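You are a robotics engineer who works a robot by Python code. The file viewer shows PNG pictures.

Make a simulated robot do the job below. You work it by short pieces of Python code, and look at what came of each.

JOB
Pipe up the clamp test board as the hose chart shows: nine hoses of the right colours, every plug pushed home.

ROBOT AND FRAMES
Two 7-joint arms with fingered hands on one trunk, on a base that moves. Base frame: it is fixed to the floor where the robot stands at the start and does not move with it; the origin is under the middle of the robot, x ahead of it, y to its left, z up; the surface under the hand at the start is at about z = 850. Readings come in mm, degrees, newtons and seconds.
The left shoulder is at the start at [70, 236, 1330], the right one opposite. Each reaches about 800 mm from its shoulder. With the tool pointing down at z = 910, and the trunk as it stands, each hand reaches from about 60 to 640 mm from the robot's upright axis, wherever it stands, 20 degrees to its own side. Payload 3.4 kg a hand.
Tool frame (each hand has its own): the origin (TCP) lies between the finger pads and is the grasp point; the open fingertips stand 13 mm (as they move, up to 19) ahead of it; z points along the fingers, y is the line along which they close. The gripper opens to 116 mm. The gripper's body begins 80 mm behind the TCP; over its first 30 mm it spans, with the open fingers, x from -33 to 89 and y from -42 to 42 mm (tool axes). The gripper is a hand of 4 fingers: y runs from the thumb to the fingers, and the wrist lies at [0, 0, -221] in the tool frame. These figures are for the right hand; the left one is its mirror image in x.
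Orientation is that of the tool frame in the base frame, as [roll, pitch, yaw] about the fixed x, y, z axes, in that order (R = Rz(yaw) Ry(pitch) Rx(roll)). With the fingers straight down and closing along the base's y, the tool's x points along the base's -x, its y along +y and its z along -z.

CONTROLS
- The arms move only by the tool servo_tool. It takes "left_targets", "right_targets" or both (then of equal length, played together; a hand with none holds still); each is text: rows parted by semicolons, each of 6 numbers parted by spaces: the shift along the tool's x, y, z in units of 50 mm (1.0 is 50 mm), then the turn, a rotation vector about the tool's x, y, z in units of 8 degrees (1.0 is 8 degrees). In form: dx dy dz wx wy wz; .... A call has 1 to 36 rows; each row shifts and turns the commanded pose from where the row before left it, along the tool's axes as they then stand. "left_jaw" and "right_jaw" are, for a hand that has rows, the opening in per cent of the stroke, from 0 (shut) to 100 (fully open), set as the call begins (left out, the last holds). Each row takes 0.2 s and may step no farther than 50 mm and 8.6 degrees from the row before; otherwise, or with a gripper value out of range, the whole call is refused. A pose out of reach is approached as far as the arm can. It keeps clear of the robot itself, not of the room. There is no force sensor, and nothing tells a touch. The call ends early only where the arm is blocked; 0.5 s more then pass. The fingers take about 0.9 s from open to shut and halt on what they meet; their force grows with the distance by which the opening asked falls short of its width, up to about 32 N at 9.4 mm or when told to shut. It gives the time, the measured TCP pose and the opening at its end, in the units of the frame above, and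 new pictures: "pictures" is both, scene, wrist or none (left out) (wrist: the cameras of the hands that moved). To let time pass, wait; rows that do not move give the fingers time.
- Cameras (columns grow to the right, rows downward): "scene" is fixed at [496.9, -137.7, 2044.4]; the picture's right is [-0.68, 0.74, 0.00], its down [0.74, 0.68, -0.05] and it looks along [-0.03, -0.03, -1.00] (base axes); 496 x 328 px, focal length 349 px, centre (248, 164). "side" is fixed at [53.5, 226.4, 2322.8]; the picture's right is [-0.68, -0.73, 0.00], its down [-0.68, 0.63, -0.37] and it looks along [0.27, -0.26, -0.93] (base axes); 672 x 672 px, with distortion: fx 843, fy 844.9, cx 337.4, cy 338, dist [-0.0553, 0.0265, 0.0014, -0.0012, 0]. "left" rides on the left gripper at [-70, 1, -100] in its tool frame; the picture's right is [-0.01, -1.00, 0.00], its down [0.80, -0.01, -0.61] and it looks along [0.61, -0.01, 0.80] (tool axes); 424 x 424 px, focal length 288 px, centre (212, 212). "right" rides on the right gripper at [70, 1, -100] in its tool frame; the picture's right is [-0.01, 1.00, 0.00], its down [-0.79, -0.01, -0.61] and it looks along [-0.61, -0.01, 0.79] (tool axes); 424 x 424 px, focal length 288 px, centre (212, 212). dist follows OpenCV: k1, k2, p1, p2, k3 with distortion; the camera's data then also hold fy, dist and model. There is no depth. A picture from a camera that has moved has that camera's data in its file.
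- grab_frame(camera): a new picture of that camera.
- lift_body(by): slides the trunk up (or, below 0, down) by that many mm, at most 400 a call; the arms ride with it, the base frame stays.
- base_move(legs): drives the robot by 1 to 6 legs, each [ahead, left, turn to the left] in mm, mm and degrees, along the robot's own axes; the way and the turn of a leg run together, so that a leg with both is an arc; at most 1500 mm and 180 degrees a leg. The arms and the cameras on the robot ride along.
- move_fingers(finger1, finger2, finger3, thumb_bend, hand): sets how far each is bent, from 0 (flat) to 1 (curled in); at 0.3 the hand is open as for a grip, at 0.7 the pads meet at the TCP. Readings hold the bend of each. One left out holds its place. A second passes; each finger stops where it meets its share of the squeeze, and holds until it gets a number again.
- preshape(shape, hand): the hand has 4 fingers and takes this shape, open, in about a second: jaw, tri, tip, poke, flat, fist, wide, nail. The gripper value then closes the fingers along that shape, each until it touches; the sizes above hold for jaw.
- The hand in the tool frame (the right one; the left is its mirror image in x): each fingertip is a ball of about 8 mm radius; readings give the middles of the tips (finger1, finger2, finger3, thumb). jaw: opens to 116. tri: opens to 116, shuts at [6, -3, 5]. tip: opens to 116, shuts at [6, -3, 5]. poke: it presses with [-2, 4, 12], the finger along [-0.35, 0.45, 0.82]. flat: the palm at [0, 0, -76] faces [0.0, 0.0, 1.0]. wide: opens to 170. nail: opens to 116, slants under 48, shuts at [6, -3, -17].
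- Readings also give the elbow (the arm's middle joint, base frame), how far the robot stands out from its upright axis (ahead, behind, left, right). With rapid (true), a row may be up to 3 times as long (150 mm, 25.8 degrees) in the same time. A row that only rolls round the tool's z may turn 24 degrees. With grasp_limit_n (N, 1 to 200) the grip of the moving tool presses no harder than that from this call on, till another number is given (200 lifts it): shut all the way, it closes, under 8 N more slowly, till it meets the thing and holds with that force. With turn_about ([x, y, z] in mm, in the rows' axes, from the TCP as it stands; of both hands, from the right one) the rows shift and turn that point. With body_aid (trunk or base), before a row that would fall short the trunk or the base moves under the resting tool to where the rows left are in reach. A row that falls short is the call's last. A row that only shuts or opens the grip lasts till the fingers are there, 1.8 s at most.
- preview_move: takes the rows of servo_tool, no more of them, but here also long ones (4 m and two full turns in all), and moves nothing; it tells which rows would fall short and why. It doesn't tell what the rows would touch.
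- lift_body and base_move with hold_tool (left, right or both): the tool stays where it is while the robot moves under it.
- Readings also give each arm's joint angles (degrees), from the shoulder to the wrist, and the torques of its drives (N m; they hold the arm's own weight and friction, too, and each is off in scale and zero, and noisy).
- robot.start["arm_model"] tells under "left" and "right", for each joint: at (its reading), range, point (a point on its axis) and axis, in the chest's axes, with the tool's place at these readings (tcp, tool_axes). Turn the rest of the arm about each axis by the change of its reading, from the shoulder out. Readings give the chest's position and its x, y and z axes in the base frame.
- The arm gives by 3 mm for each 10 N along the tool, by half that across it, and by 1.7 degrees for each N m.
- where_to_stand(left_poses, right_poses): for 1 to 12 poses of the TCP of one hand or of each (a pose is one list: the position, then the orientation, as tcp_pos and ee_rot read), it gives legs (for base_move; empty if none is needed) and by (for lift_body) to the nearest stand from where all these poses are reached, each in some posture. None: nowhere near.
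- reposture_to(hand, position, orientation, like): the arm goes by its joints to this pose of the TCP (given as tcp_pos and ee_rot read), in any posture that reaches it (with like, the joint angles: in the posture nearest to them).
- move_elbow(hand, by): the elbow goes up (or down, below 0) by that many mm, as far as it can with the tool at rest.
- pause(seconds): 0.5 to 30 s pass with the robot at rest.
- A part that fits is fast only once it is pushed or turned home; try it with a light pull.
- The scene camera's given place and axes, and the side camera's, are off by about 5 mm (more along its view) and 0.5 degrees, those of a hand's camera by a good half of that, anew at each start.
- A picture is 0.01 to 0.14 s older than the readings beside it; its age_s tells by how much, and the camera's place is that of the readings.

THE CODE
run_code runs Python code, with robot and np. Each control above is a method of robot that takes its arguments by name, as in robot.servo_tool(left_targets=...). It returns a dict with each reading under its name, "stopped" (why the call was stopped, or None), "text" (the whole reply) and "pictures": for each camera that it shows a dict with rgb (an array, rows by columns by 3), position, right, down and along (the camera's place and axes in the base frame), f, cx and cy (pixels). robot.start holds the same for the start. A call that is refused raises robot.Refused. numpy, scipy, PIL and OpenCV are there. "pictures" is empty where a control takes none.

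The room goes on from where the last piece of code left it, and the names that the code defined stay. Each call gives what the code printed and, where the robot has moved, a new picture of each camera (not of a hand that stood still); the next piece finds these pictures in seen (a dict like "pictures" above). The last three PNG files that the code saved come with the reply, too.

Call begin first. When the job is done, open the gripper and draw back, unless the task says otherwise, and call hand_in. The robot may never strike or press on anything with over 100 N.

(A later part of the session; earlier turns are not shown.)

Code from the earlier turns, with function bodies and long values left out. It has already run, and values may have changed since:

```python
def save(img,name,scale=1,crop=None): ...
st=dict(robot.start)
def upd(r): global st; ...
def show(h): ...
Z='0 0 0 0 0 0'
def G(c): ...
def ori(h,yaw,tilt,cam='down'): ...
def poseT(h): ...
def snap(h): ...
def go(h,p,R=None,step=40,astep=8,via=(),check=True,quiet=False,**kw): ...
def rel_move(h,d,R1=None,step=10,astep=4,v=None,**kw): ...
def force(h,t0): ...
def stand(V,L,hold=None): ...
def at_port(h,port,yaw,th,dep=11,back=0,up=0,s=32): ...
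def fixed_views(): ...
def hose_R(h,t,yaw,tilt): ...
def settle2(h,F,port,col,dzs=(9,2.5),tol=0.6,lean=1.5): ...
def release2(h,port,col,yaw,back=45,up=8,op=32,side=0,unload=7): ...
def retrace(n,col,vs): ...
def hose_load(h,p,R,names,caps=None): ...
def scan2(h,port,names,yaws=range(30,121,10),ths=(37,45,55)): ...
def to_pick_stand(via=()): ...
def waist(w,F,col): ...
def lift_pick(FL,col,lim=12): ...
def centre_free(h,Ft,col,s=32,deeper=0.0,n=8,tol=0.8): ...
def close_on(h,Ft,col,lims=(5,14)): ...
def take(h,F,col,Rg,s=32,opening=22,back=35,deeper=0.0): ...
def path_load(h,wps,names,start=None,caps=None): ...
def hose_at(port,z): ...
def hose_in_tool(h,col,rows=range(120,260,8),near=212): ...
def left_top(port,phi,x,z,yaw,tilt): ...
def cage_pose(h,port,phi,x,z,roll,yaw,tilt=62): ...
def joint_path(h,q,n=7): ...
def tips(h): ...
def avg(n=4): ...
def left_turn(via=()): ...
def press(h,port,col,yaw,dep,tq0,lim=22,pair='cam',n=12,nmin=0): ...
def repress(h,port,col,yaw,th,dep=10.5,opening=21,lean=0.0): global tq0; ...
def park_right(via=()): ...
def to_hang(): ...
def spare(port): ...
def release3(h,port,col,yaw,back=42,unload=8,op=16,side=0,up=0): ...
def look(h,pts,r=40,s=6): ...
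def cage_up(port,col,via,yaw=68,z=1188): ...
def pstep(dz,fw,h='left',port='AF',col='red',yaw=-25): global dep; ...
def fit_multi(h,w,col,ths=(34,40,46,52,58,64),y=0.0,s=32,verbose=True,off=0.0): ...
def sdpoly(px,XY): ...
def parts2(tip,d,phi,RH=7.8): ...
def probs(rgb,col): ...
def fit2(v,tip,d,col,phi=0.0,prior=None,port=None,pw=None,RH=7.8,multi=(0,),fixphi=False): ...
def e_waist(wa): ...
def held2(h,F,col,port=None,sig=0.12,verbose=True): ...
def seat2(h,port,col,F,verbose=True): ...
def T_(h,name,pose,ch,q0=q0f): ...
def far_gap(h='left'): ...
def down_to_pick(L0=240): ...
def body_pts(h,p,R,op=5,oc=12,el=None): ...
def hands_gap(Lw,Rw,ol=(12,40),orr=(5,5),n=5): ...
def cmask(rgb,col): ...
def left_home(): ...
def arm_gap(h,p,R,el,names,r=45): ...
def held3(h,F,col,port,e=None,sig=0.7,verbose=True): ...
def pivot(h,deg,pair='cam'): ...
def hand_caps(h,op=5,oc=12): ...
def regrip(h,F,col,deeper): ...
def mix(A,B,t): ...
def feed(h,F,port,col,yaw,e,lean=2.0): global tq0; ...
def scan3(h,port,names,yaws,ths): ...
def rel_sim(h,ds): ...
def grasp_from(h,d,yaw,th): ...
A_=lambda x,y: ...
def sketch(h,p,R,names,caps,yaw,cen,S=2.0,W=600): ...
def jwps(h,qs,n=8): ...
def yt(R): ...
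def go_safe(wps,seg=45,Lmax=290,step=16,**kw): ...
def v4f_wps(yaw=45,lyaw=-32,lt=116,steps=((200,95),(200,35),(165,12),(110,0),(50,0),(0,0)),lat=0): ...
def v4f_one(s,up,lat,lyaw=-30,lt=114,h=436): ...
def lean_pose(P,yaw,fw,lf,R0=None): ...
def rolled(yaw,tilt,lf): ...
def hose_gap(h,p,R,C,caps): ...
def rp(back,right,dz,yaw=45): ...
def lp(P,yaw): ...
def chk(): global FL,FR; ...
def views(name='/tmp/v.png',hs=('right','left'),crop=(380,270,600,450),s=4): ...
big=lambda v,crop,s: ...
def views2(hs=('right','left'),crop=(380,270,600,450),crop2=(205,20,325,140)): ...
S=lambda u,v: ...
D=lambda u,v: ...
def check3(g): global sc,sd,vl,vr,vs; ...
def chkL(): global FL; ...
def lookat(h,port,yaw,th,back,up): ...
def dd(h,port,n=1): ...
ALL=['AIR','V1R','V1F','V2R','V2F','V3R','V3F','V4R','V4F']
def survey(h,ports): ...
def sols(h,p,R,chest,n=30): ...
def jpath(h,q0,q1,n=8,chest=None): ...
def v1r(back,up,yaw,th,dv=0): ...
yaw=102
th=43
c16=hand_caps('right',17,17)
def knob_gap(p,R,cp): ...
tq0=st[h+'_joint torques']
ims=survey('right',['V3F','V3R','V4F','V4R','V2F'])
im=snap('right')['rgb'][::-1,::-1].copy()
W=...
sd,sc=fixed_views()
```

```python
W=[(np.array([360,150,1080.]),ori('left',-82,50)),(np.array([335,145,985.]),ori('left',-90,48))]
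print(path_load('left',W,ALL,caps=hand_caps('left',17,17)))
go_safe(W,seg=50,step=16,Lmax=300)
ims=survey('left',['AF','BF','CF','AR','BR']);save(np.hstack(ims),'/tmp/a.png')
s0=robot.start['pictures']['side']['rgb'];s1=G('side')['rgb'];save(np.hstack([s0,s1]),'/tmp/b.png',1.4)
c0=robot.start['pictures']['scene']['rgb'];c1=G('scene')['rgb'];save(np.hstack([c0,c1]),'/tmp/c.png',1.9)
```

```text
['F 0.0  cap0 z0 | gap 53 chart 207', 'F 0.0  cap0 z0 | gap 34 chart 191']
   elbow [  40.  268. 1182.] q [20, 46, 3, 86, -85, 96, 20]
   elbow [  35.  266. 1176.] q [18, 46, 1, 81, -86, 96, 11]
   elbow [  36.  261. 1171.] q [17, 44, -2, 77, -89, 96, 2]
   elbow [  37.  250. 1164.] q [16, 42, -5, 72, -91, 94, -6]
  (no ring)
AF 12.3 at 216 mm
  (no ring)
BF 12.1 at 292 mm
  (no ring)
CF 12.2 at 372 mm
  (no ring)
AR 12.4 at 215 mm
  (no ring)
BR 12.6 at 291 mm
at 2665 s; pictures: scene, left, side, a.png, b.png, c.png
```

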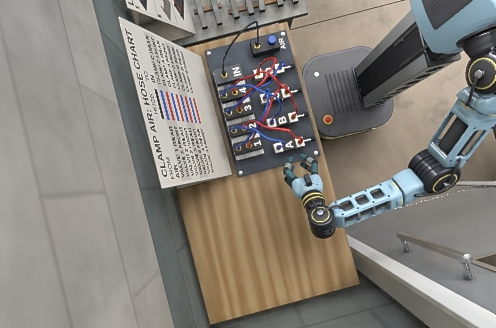

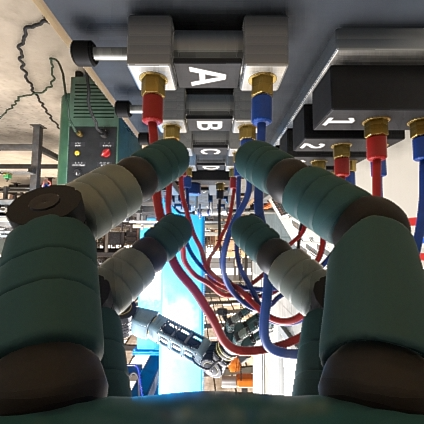

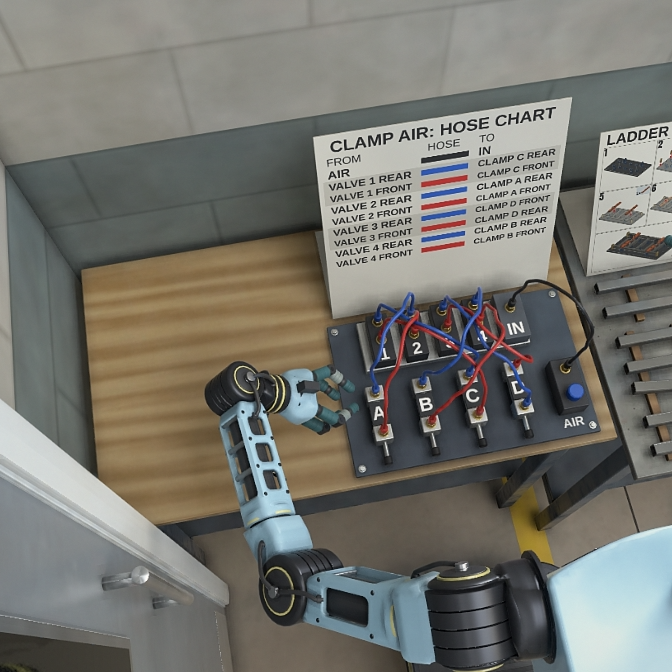

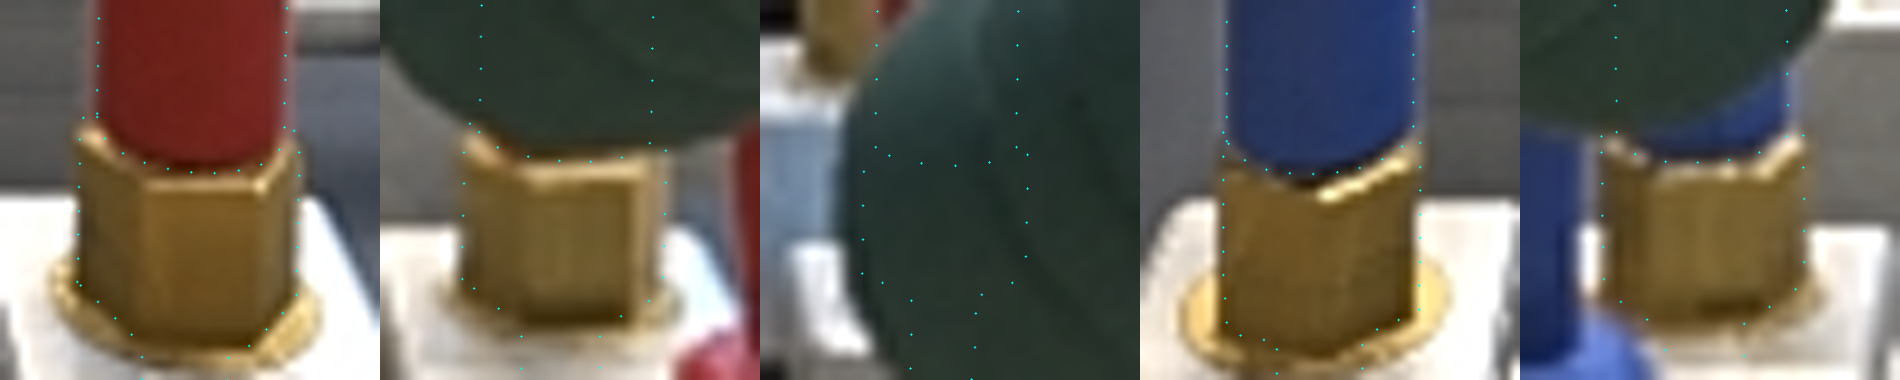

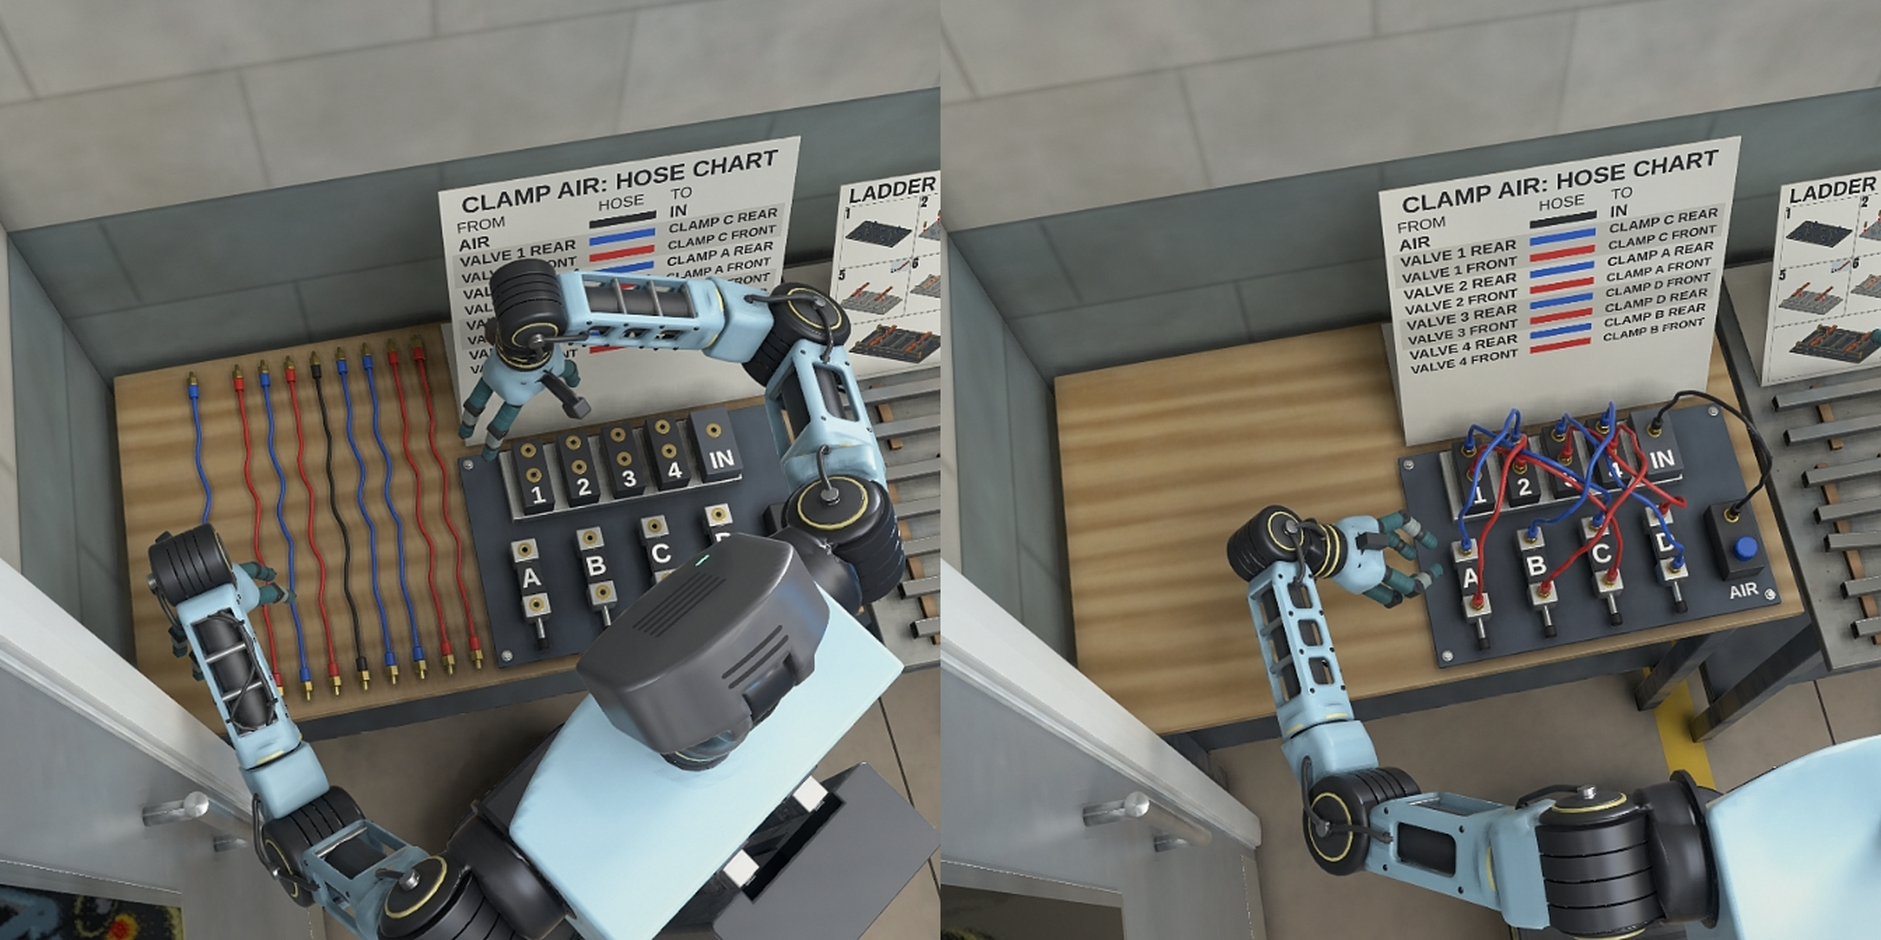

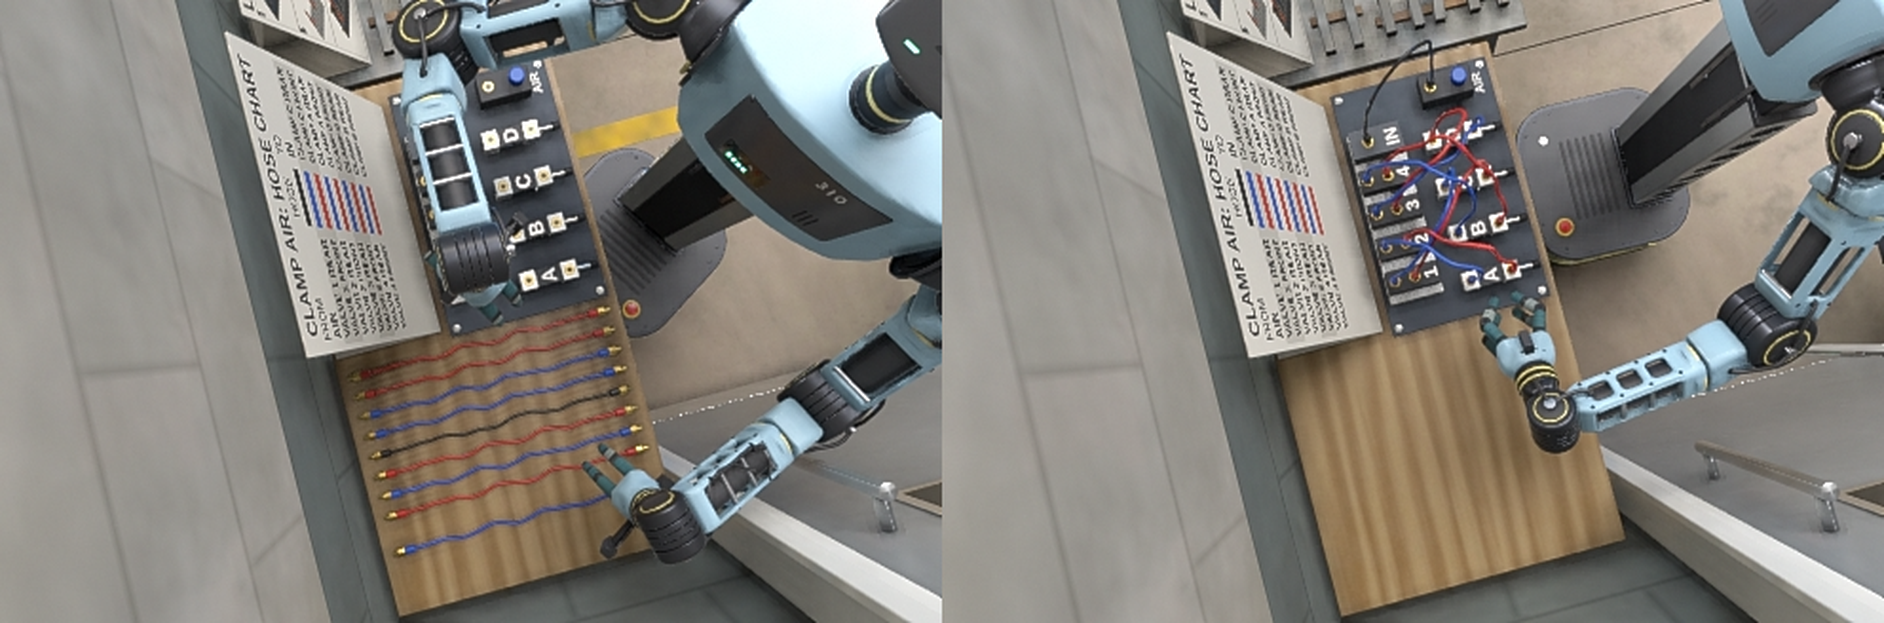

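```python
go_safe([(np.array([360,185,1080.]),ori('left',-75,50)),(np.array([420,230,1200.]),ori('left',-55,55))],seg=45,step=16,Lmax=295)
go('right',[450,-430,1220],None,step=20)
upd(robot.servo_tool(left_targets=';'.join([Z]*4),right_targets=';'.join([Z]*4),left_jaw=100,right_jaw=100,grasp_limit_n=200))
upd(robot.pause(seconds=5))
show('left');show('right')
for h in ('left','right'): print(h,hose_load(h,*poseT(h),ALL,hand_caps(h,66,66))[1:])
sd,sc=fixed_views();save(big(sd,(320,250,620,490),5),'/tmp/a.png')
```

```text
elbow [  28.  259. 1167.] q [15, 44, -1, 75, -89, 95, 0]
   elbow [  22.  267. 1176.] q [14, 46, 3, 78, -86, 94, 6]
   elbow [  20.  275. 1182.] q [13, 48, 6, 81, -85, 93, 12]
   elbow [  24.  275. 1188.] q [15, 48, 9, 82, -85, 93, 17]
   elbow [  31.  282. 1195.] q [17, 50, 10, 82, -84, 92, 22]
   elbow [  37.  287. 1205.] q [20, 51, 10, 82, -84, 91, 27]
   elbow [  43.  286. 1216.] q [25, 52, 10, 81, -86, 90, 33]
left T [ 420.8  229.  1201. ] x [0.33, -0.47, 0.82] z [0.47, -0.67, -0.58] w 115.3 q [24.9, 52.0, 10.2, 80.9, -85.8, 89.6, 33.2] elb [  44.2  290.8 1212.9]
right T [ 448.5 -431.2 1219. ] x [-0.39, -0.54, -0.74] z [0.42, 0.61, -0.67] w 115.6 q [46.5, 55.7, -26.4, 91.4, -85.4, 74.9, 53.9] elb [  74.1 -623.6 1255.7]
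left (99, np.float64(173.29433107229332))
right (99, np.float64(152.2367146215246))
at 2682 s; pictures: scene, right, left, side, a.png
```

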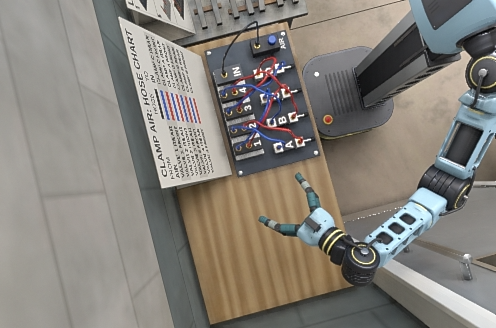

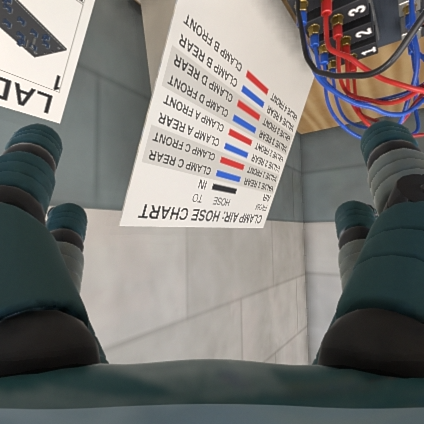

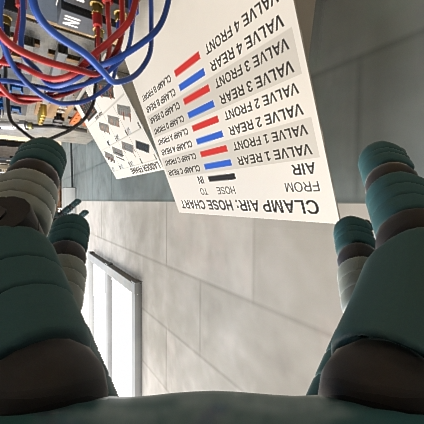

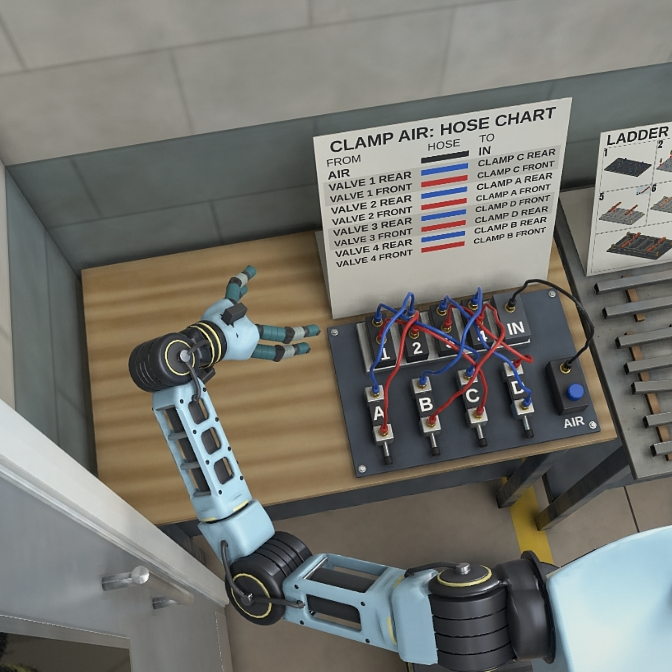

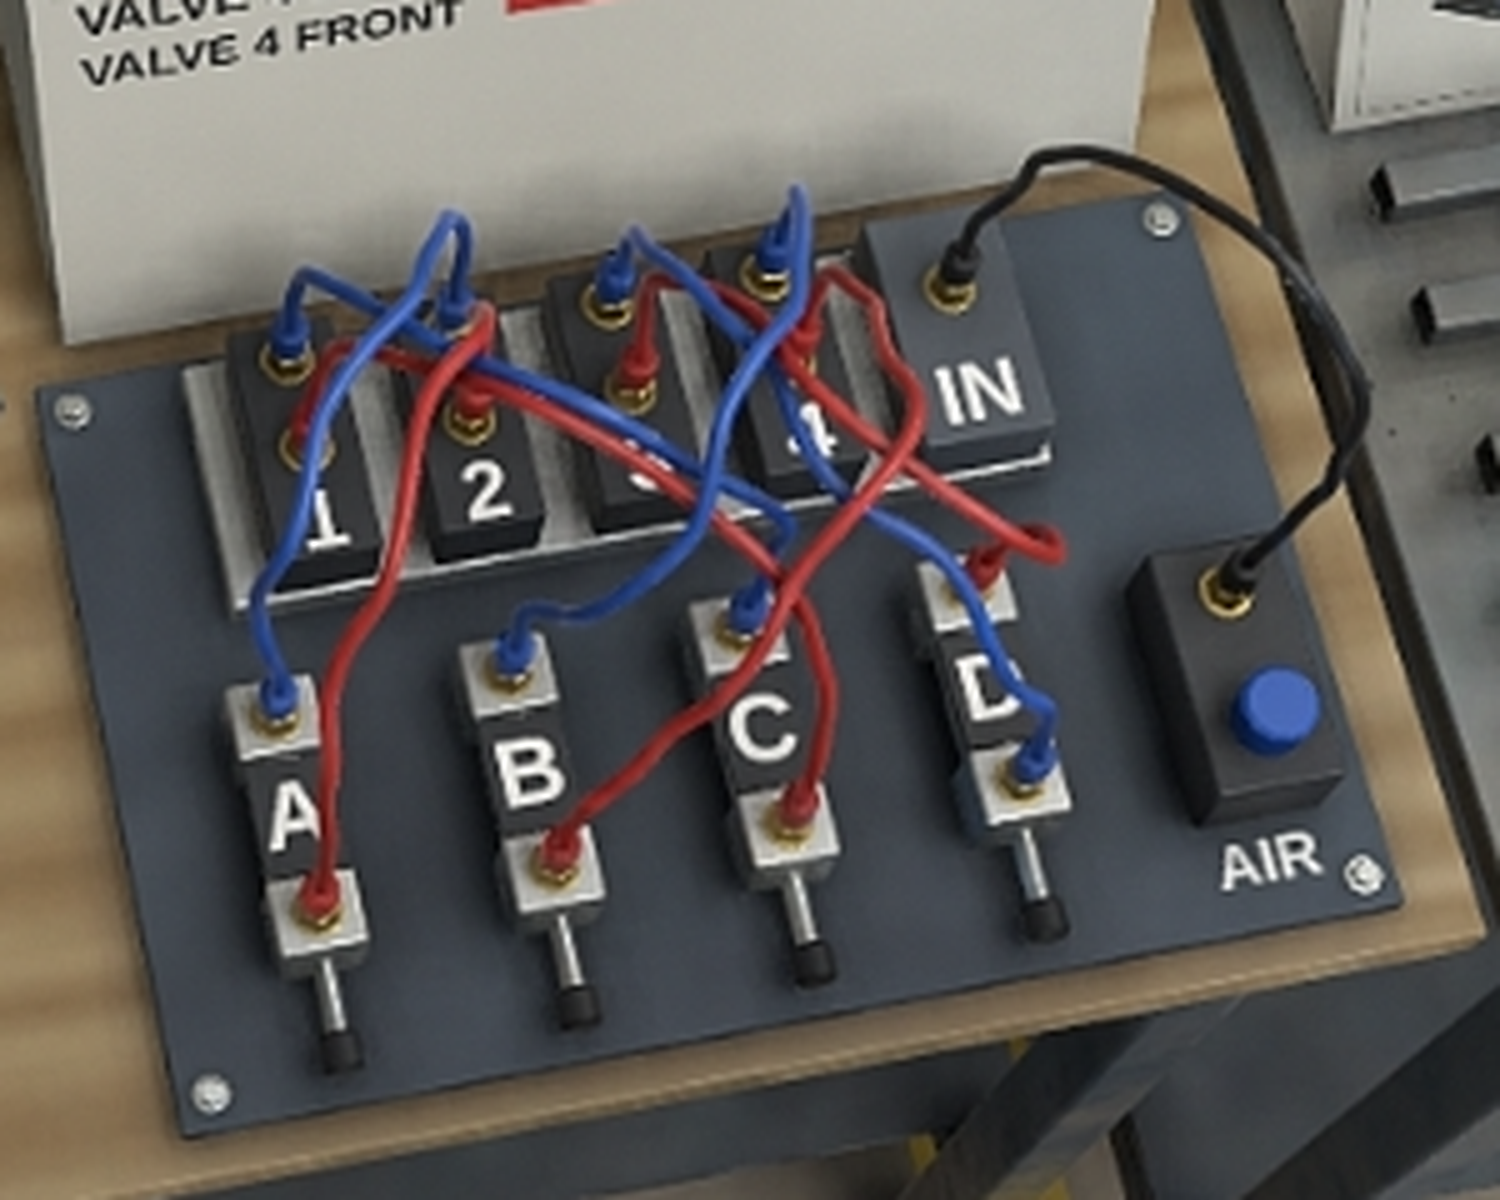

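Request:
hand_in()

```text
Handed in.
```

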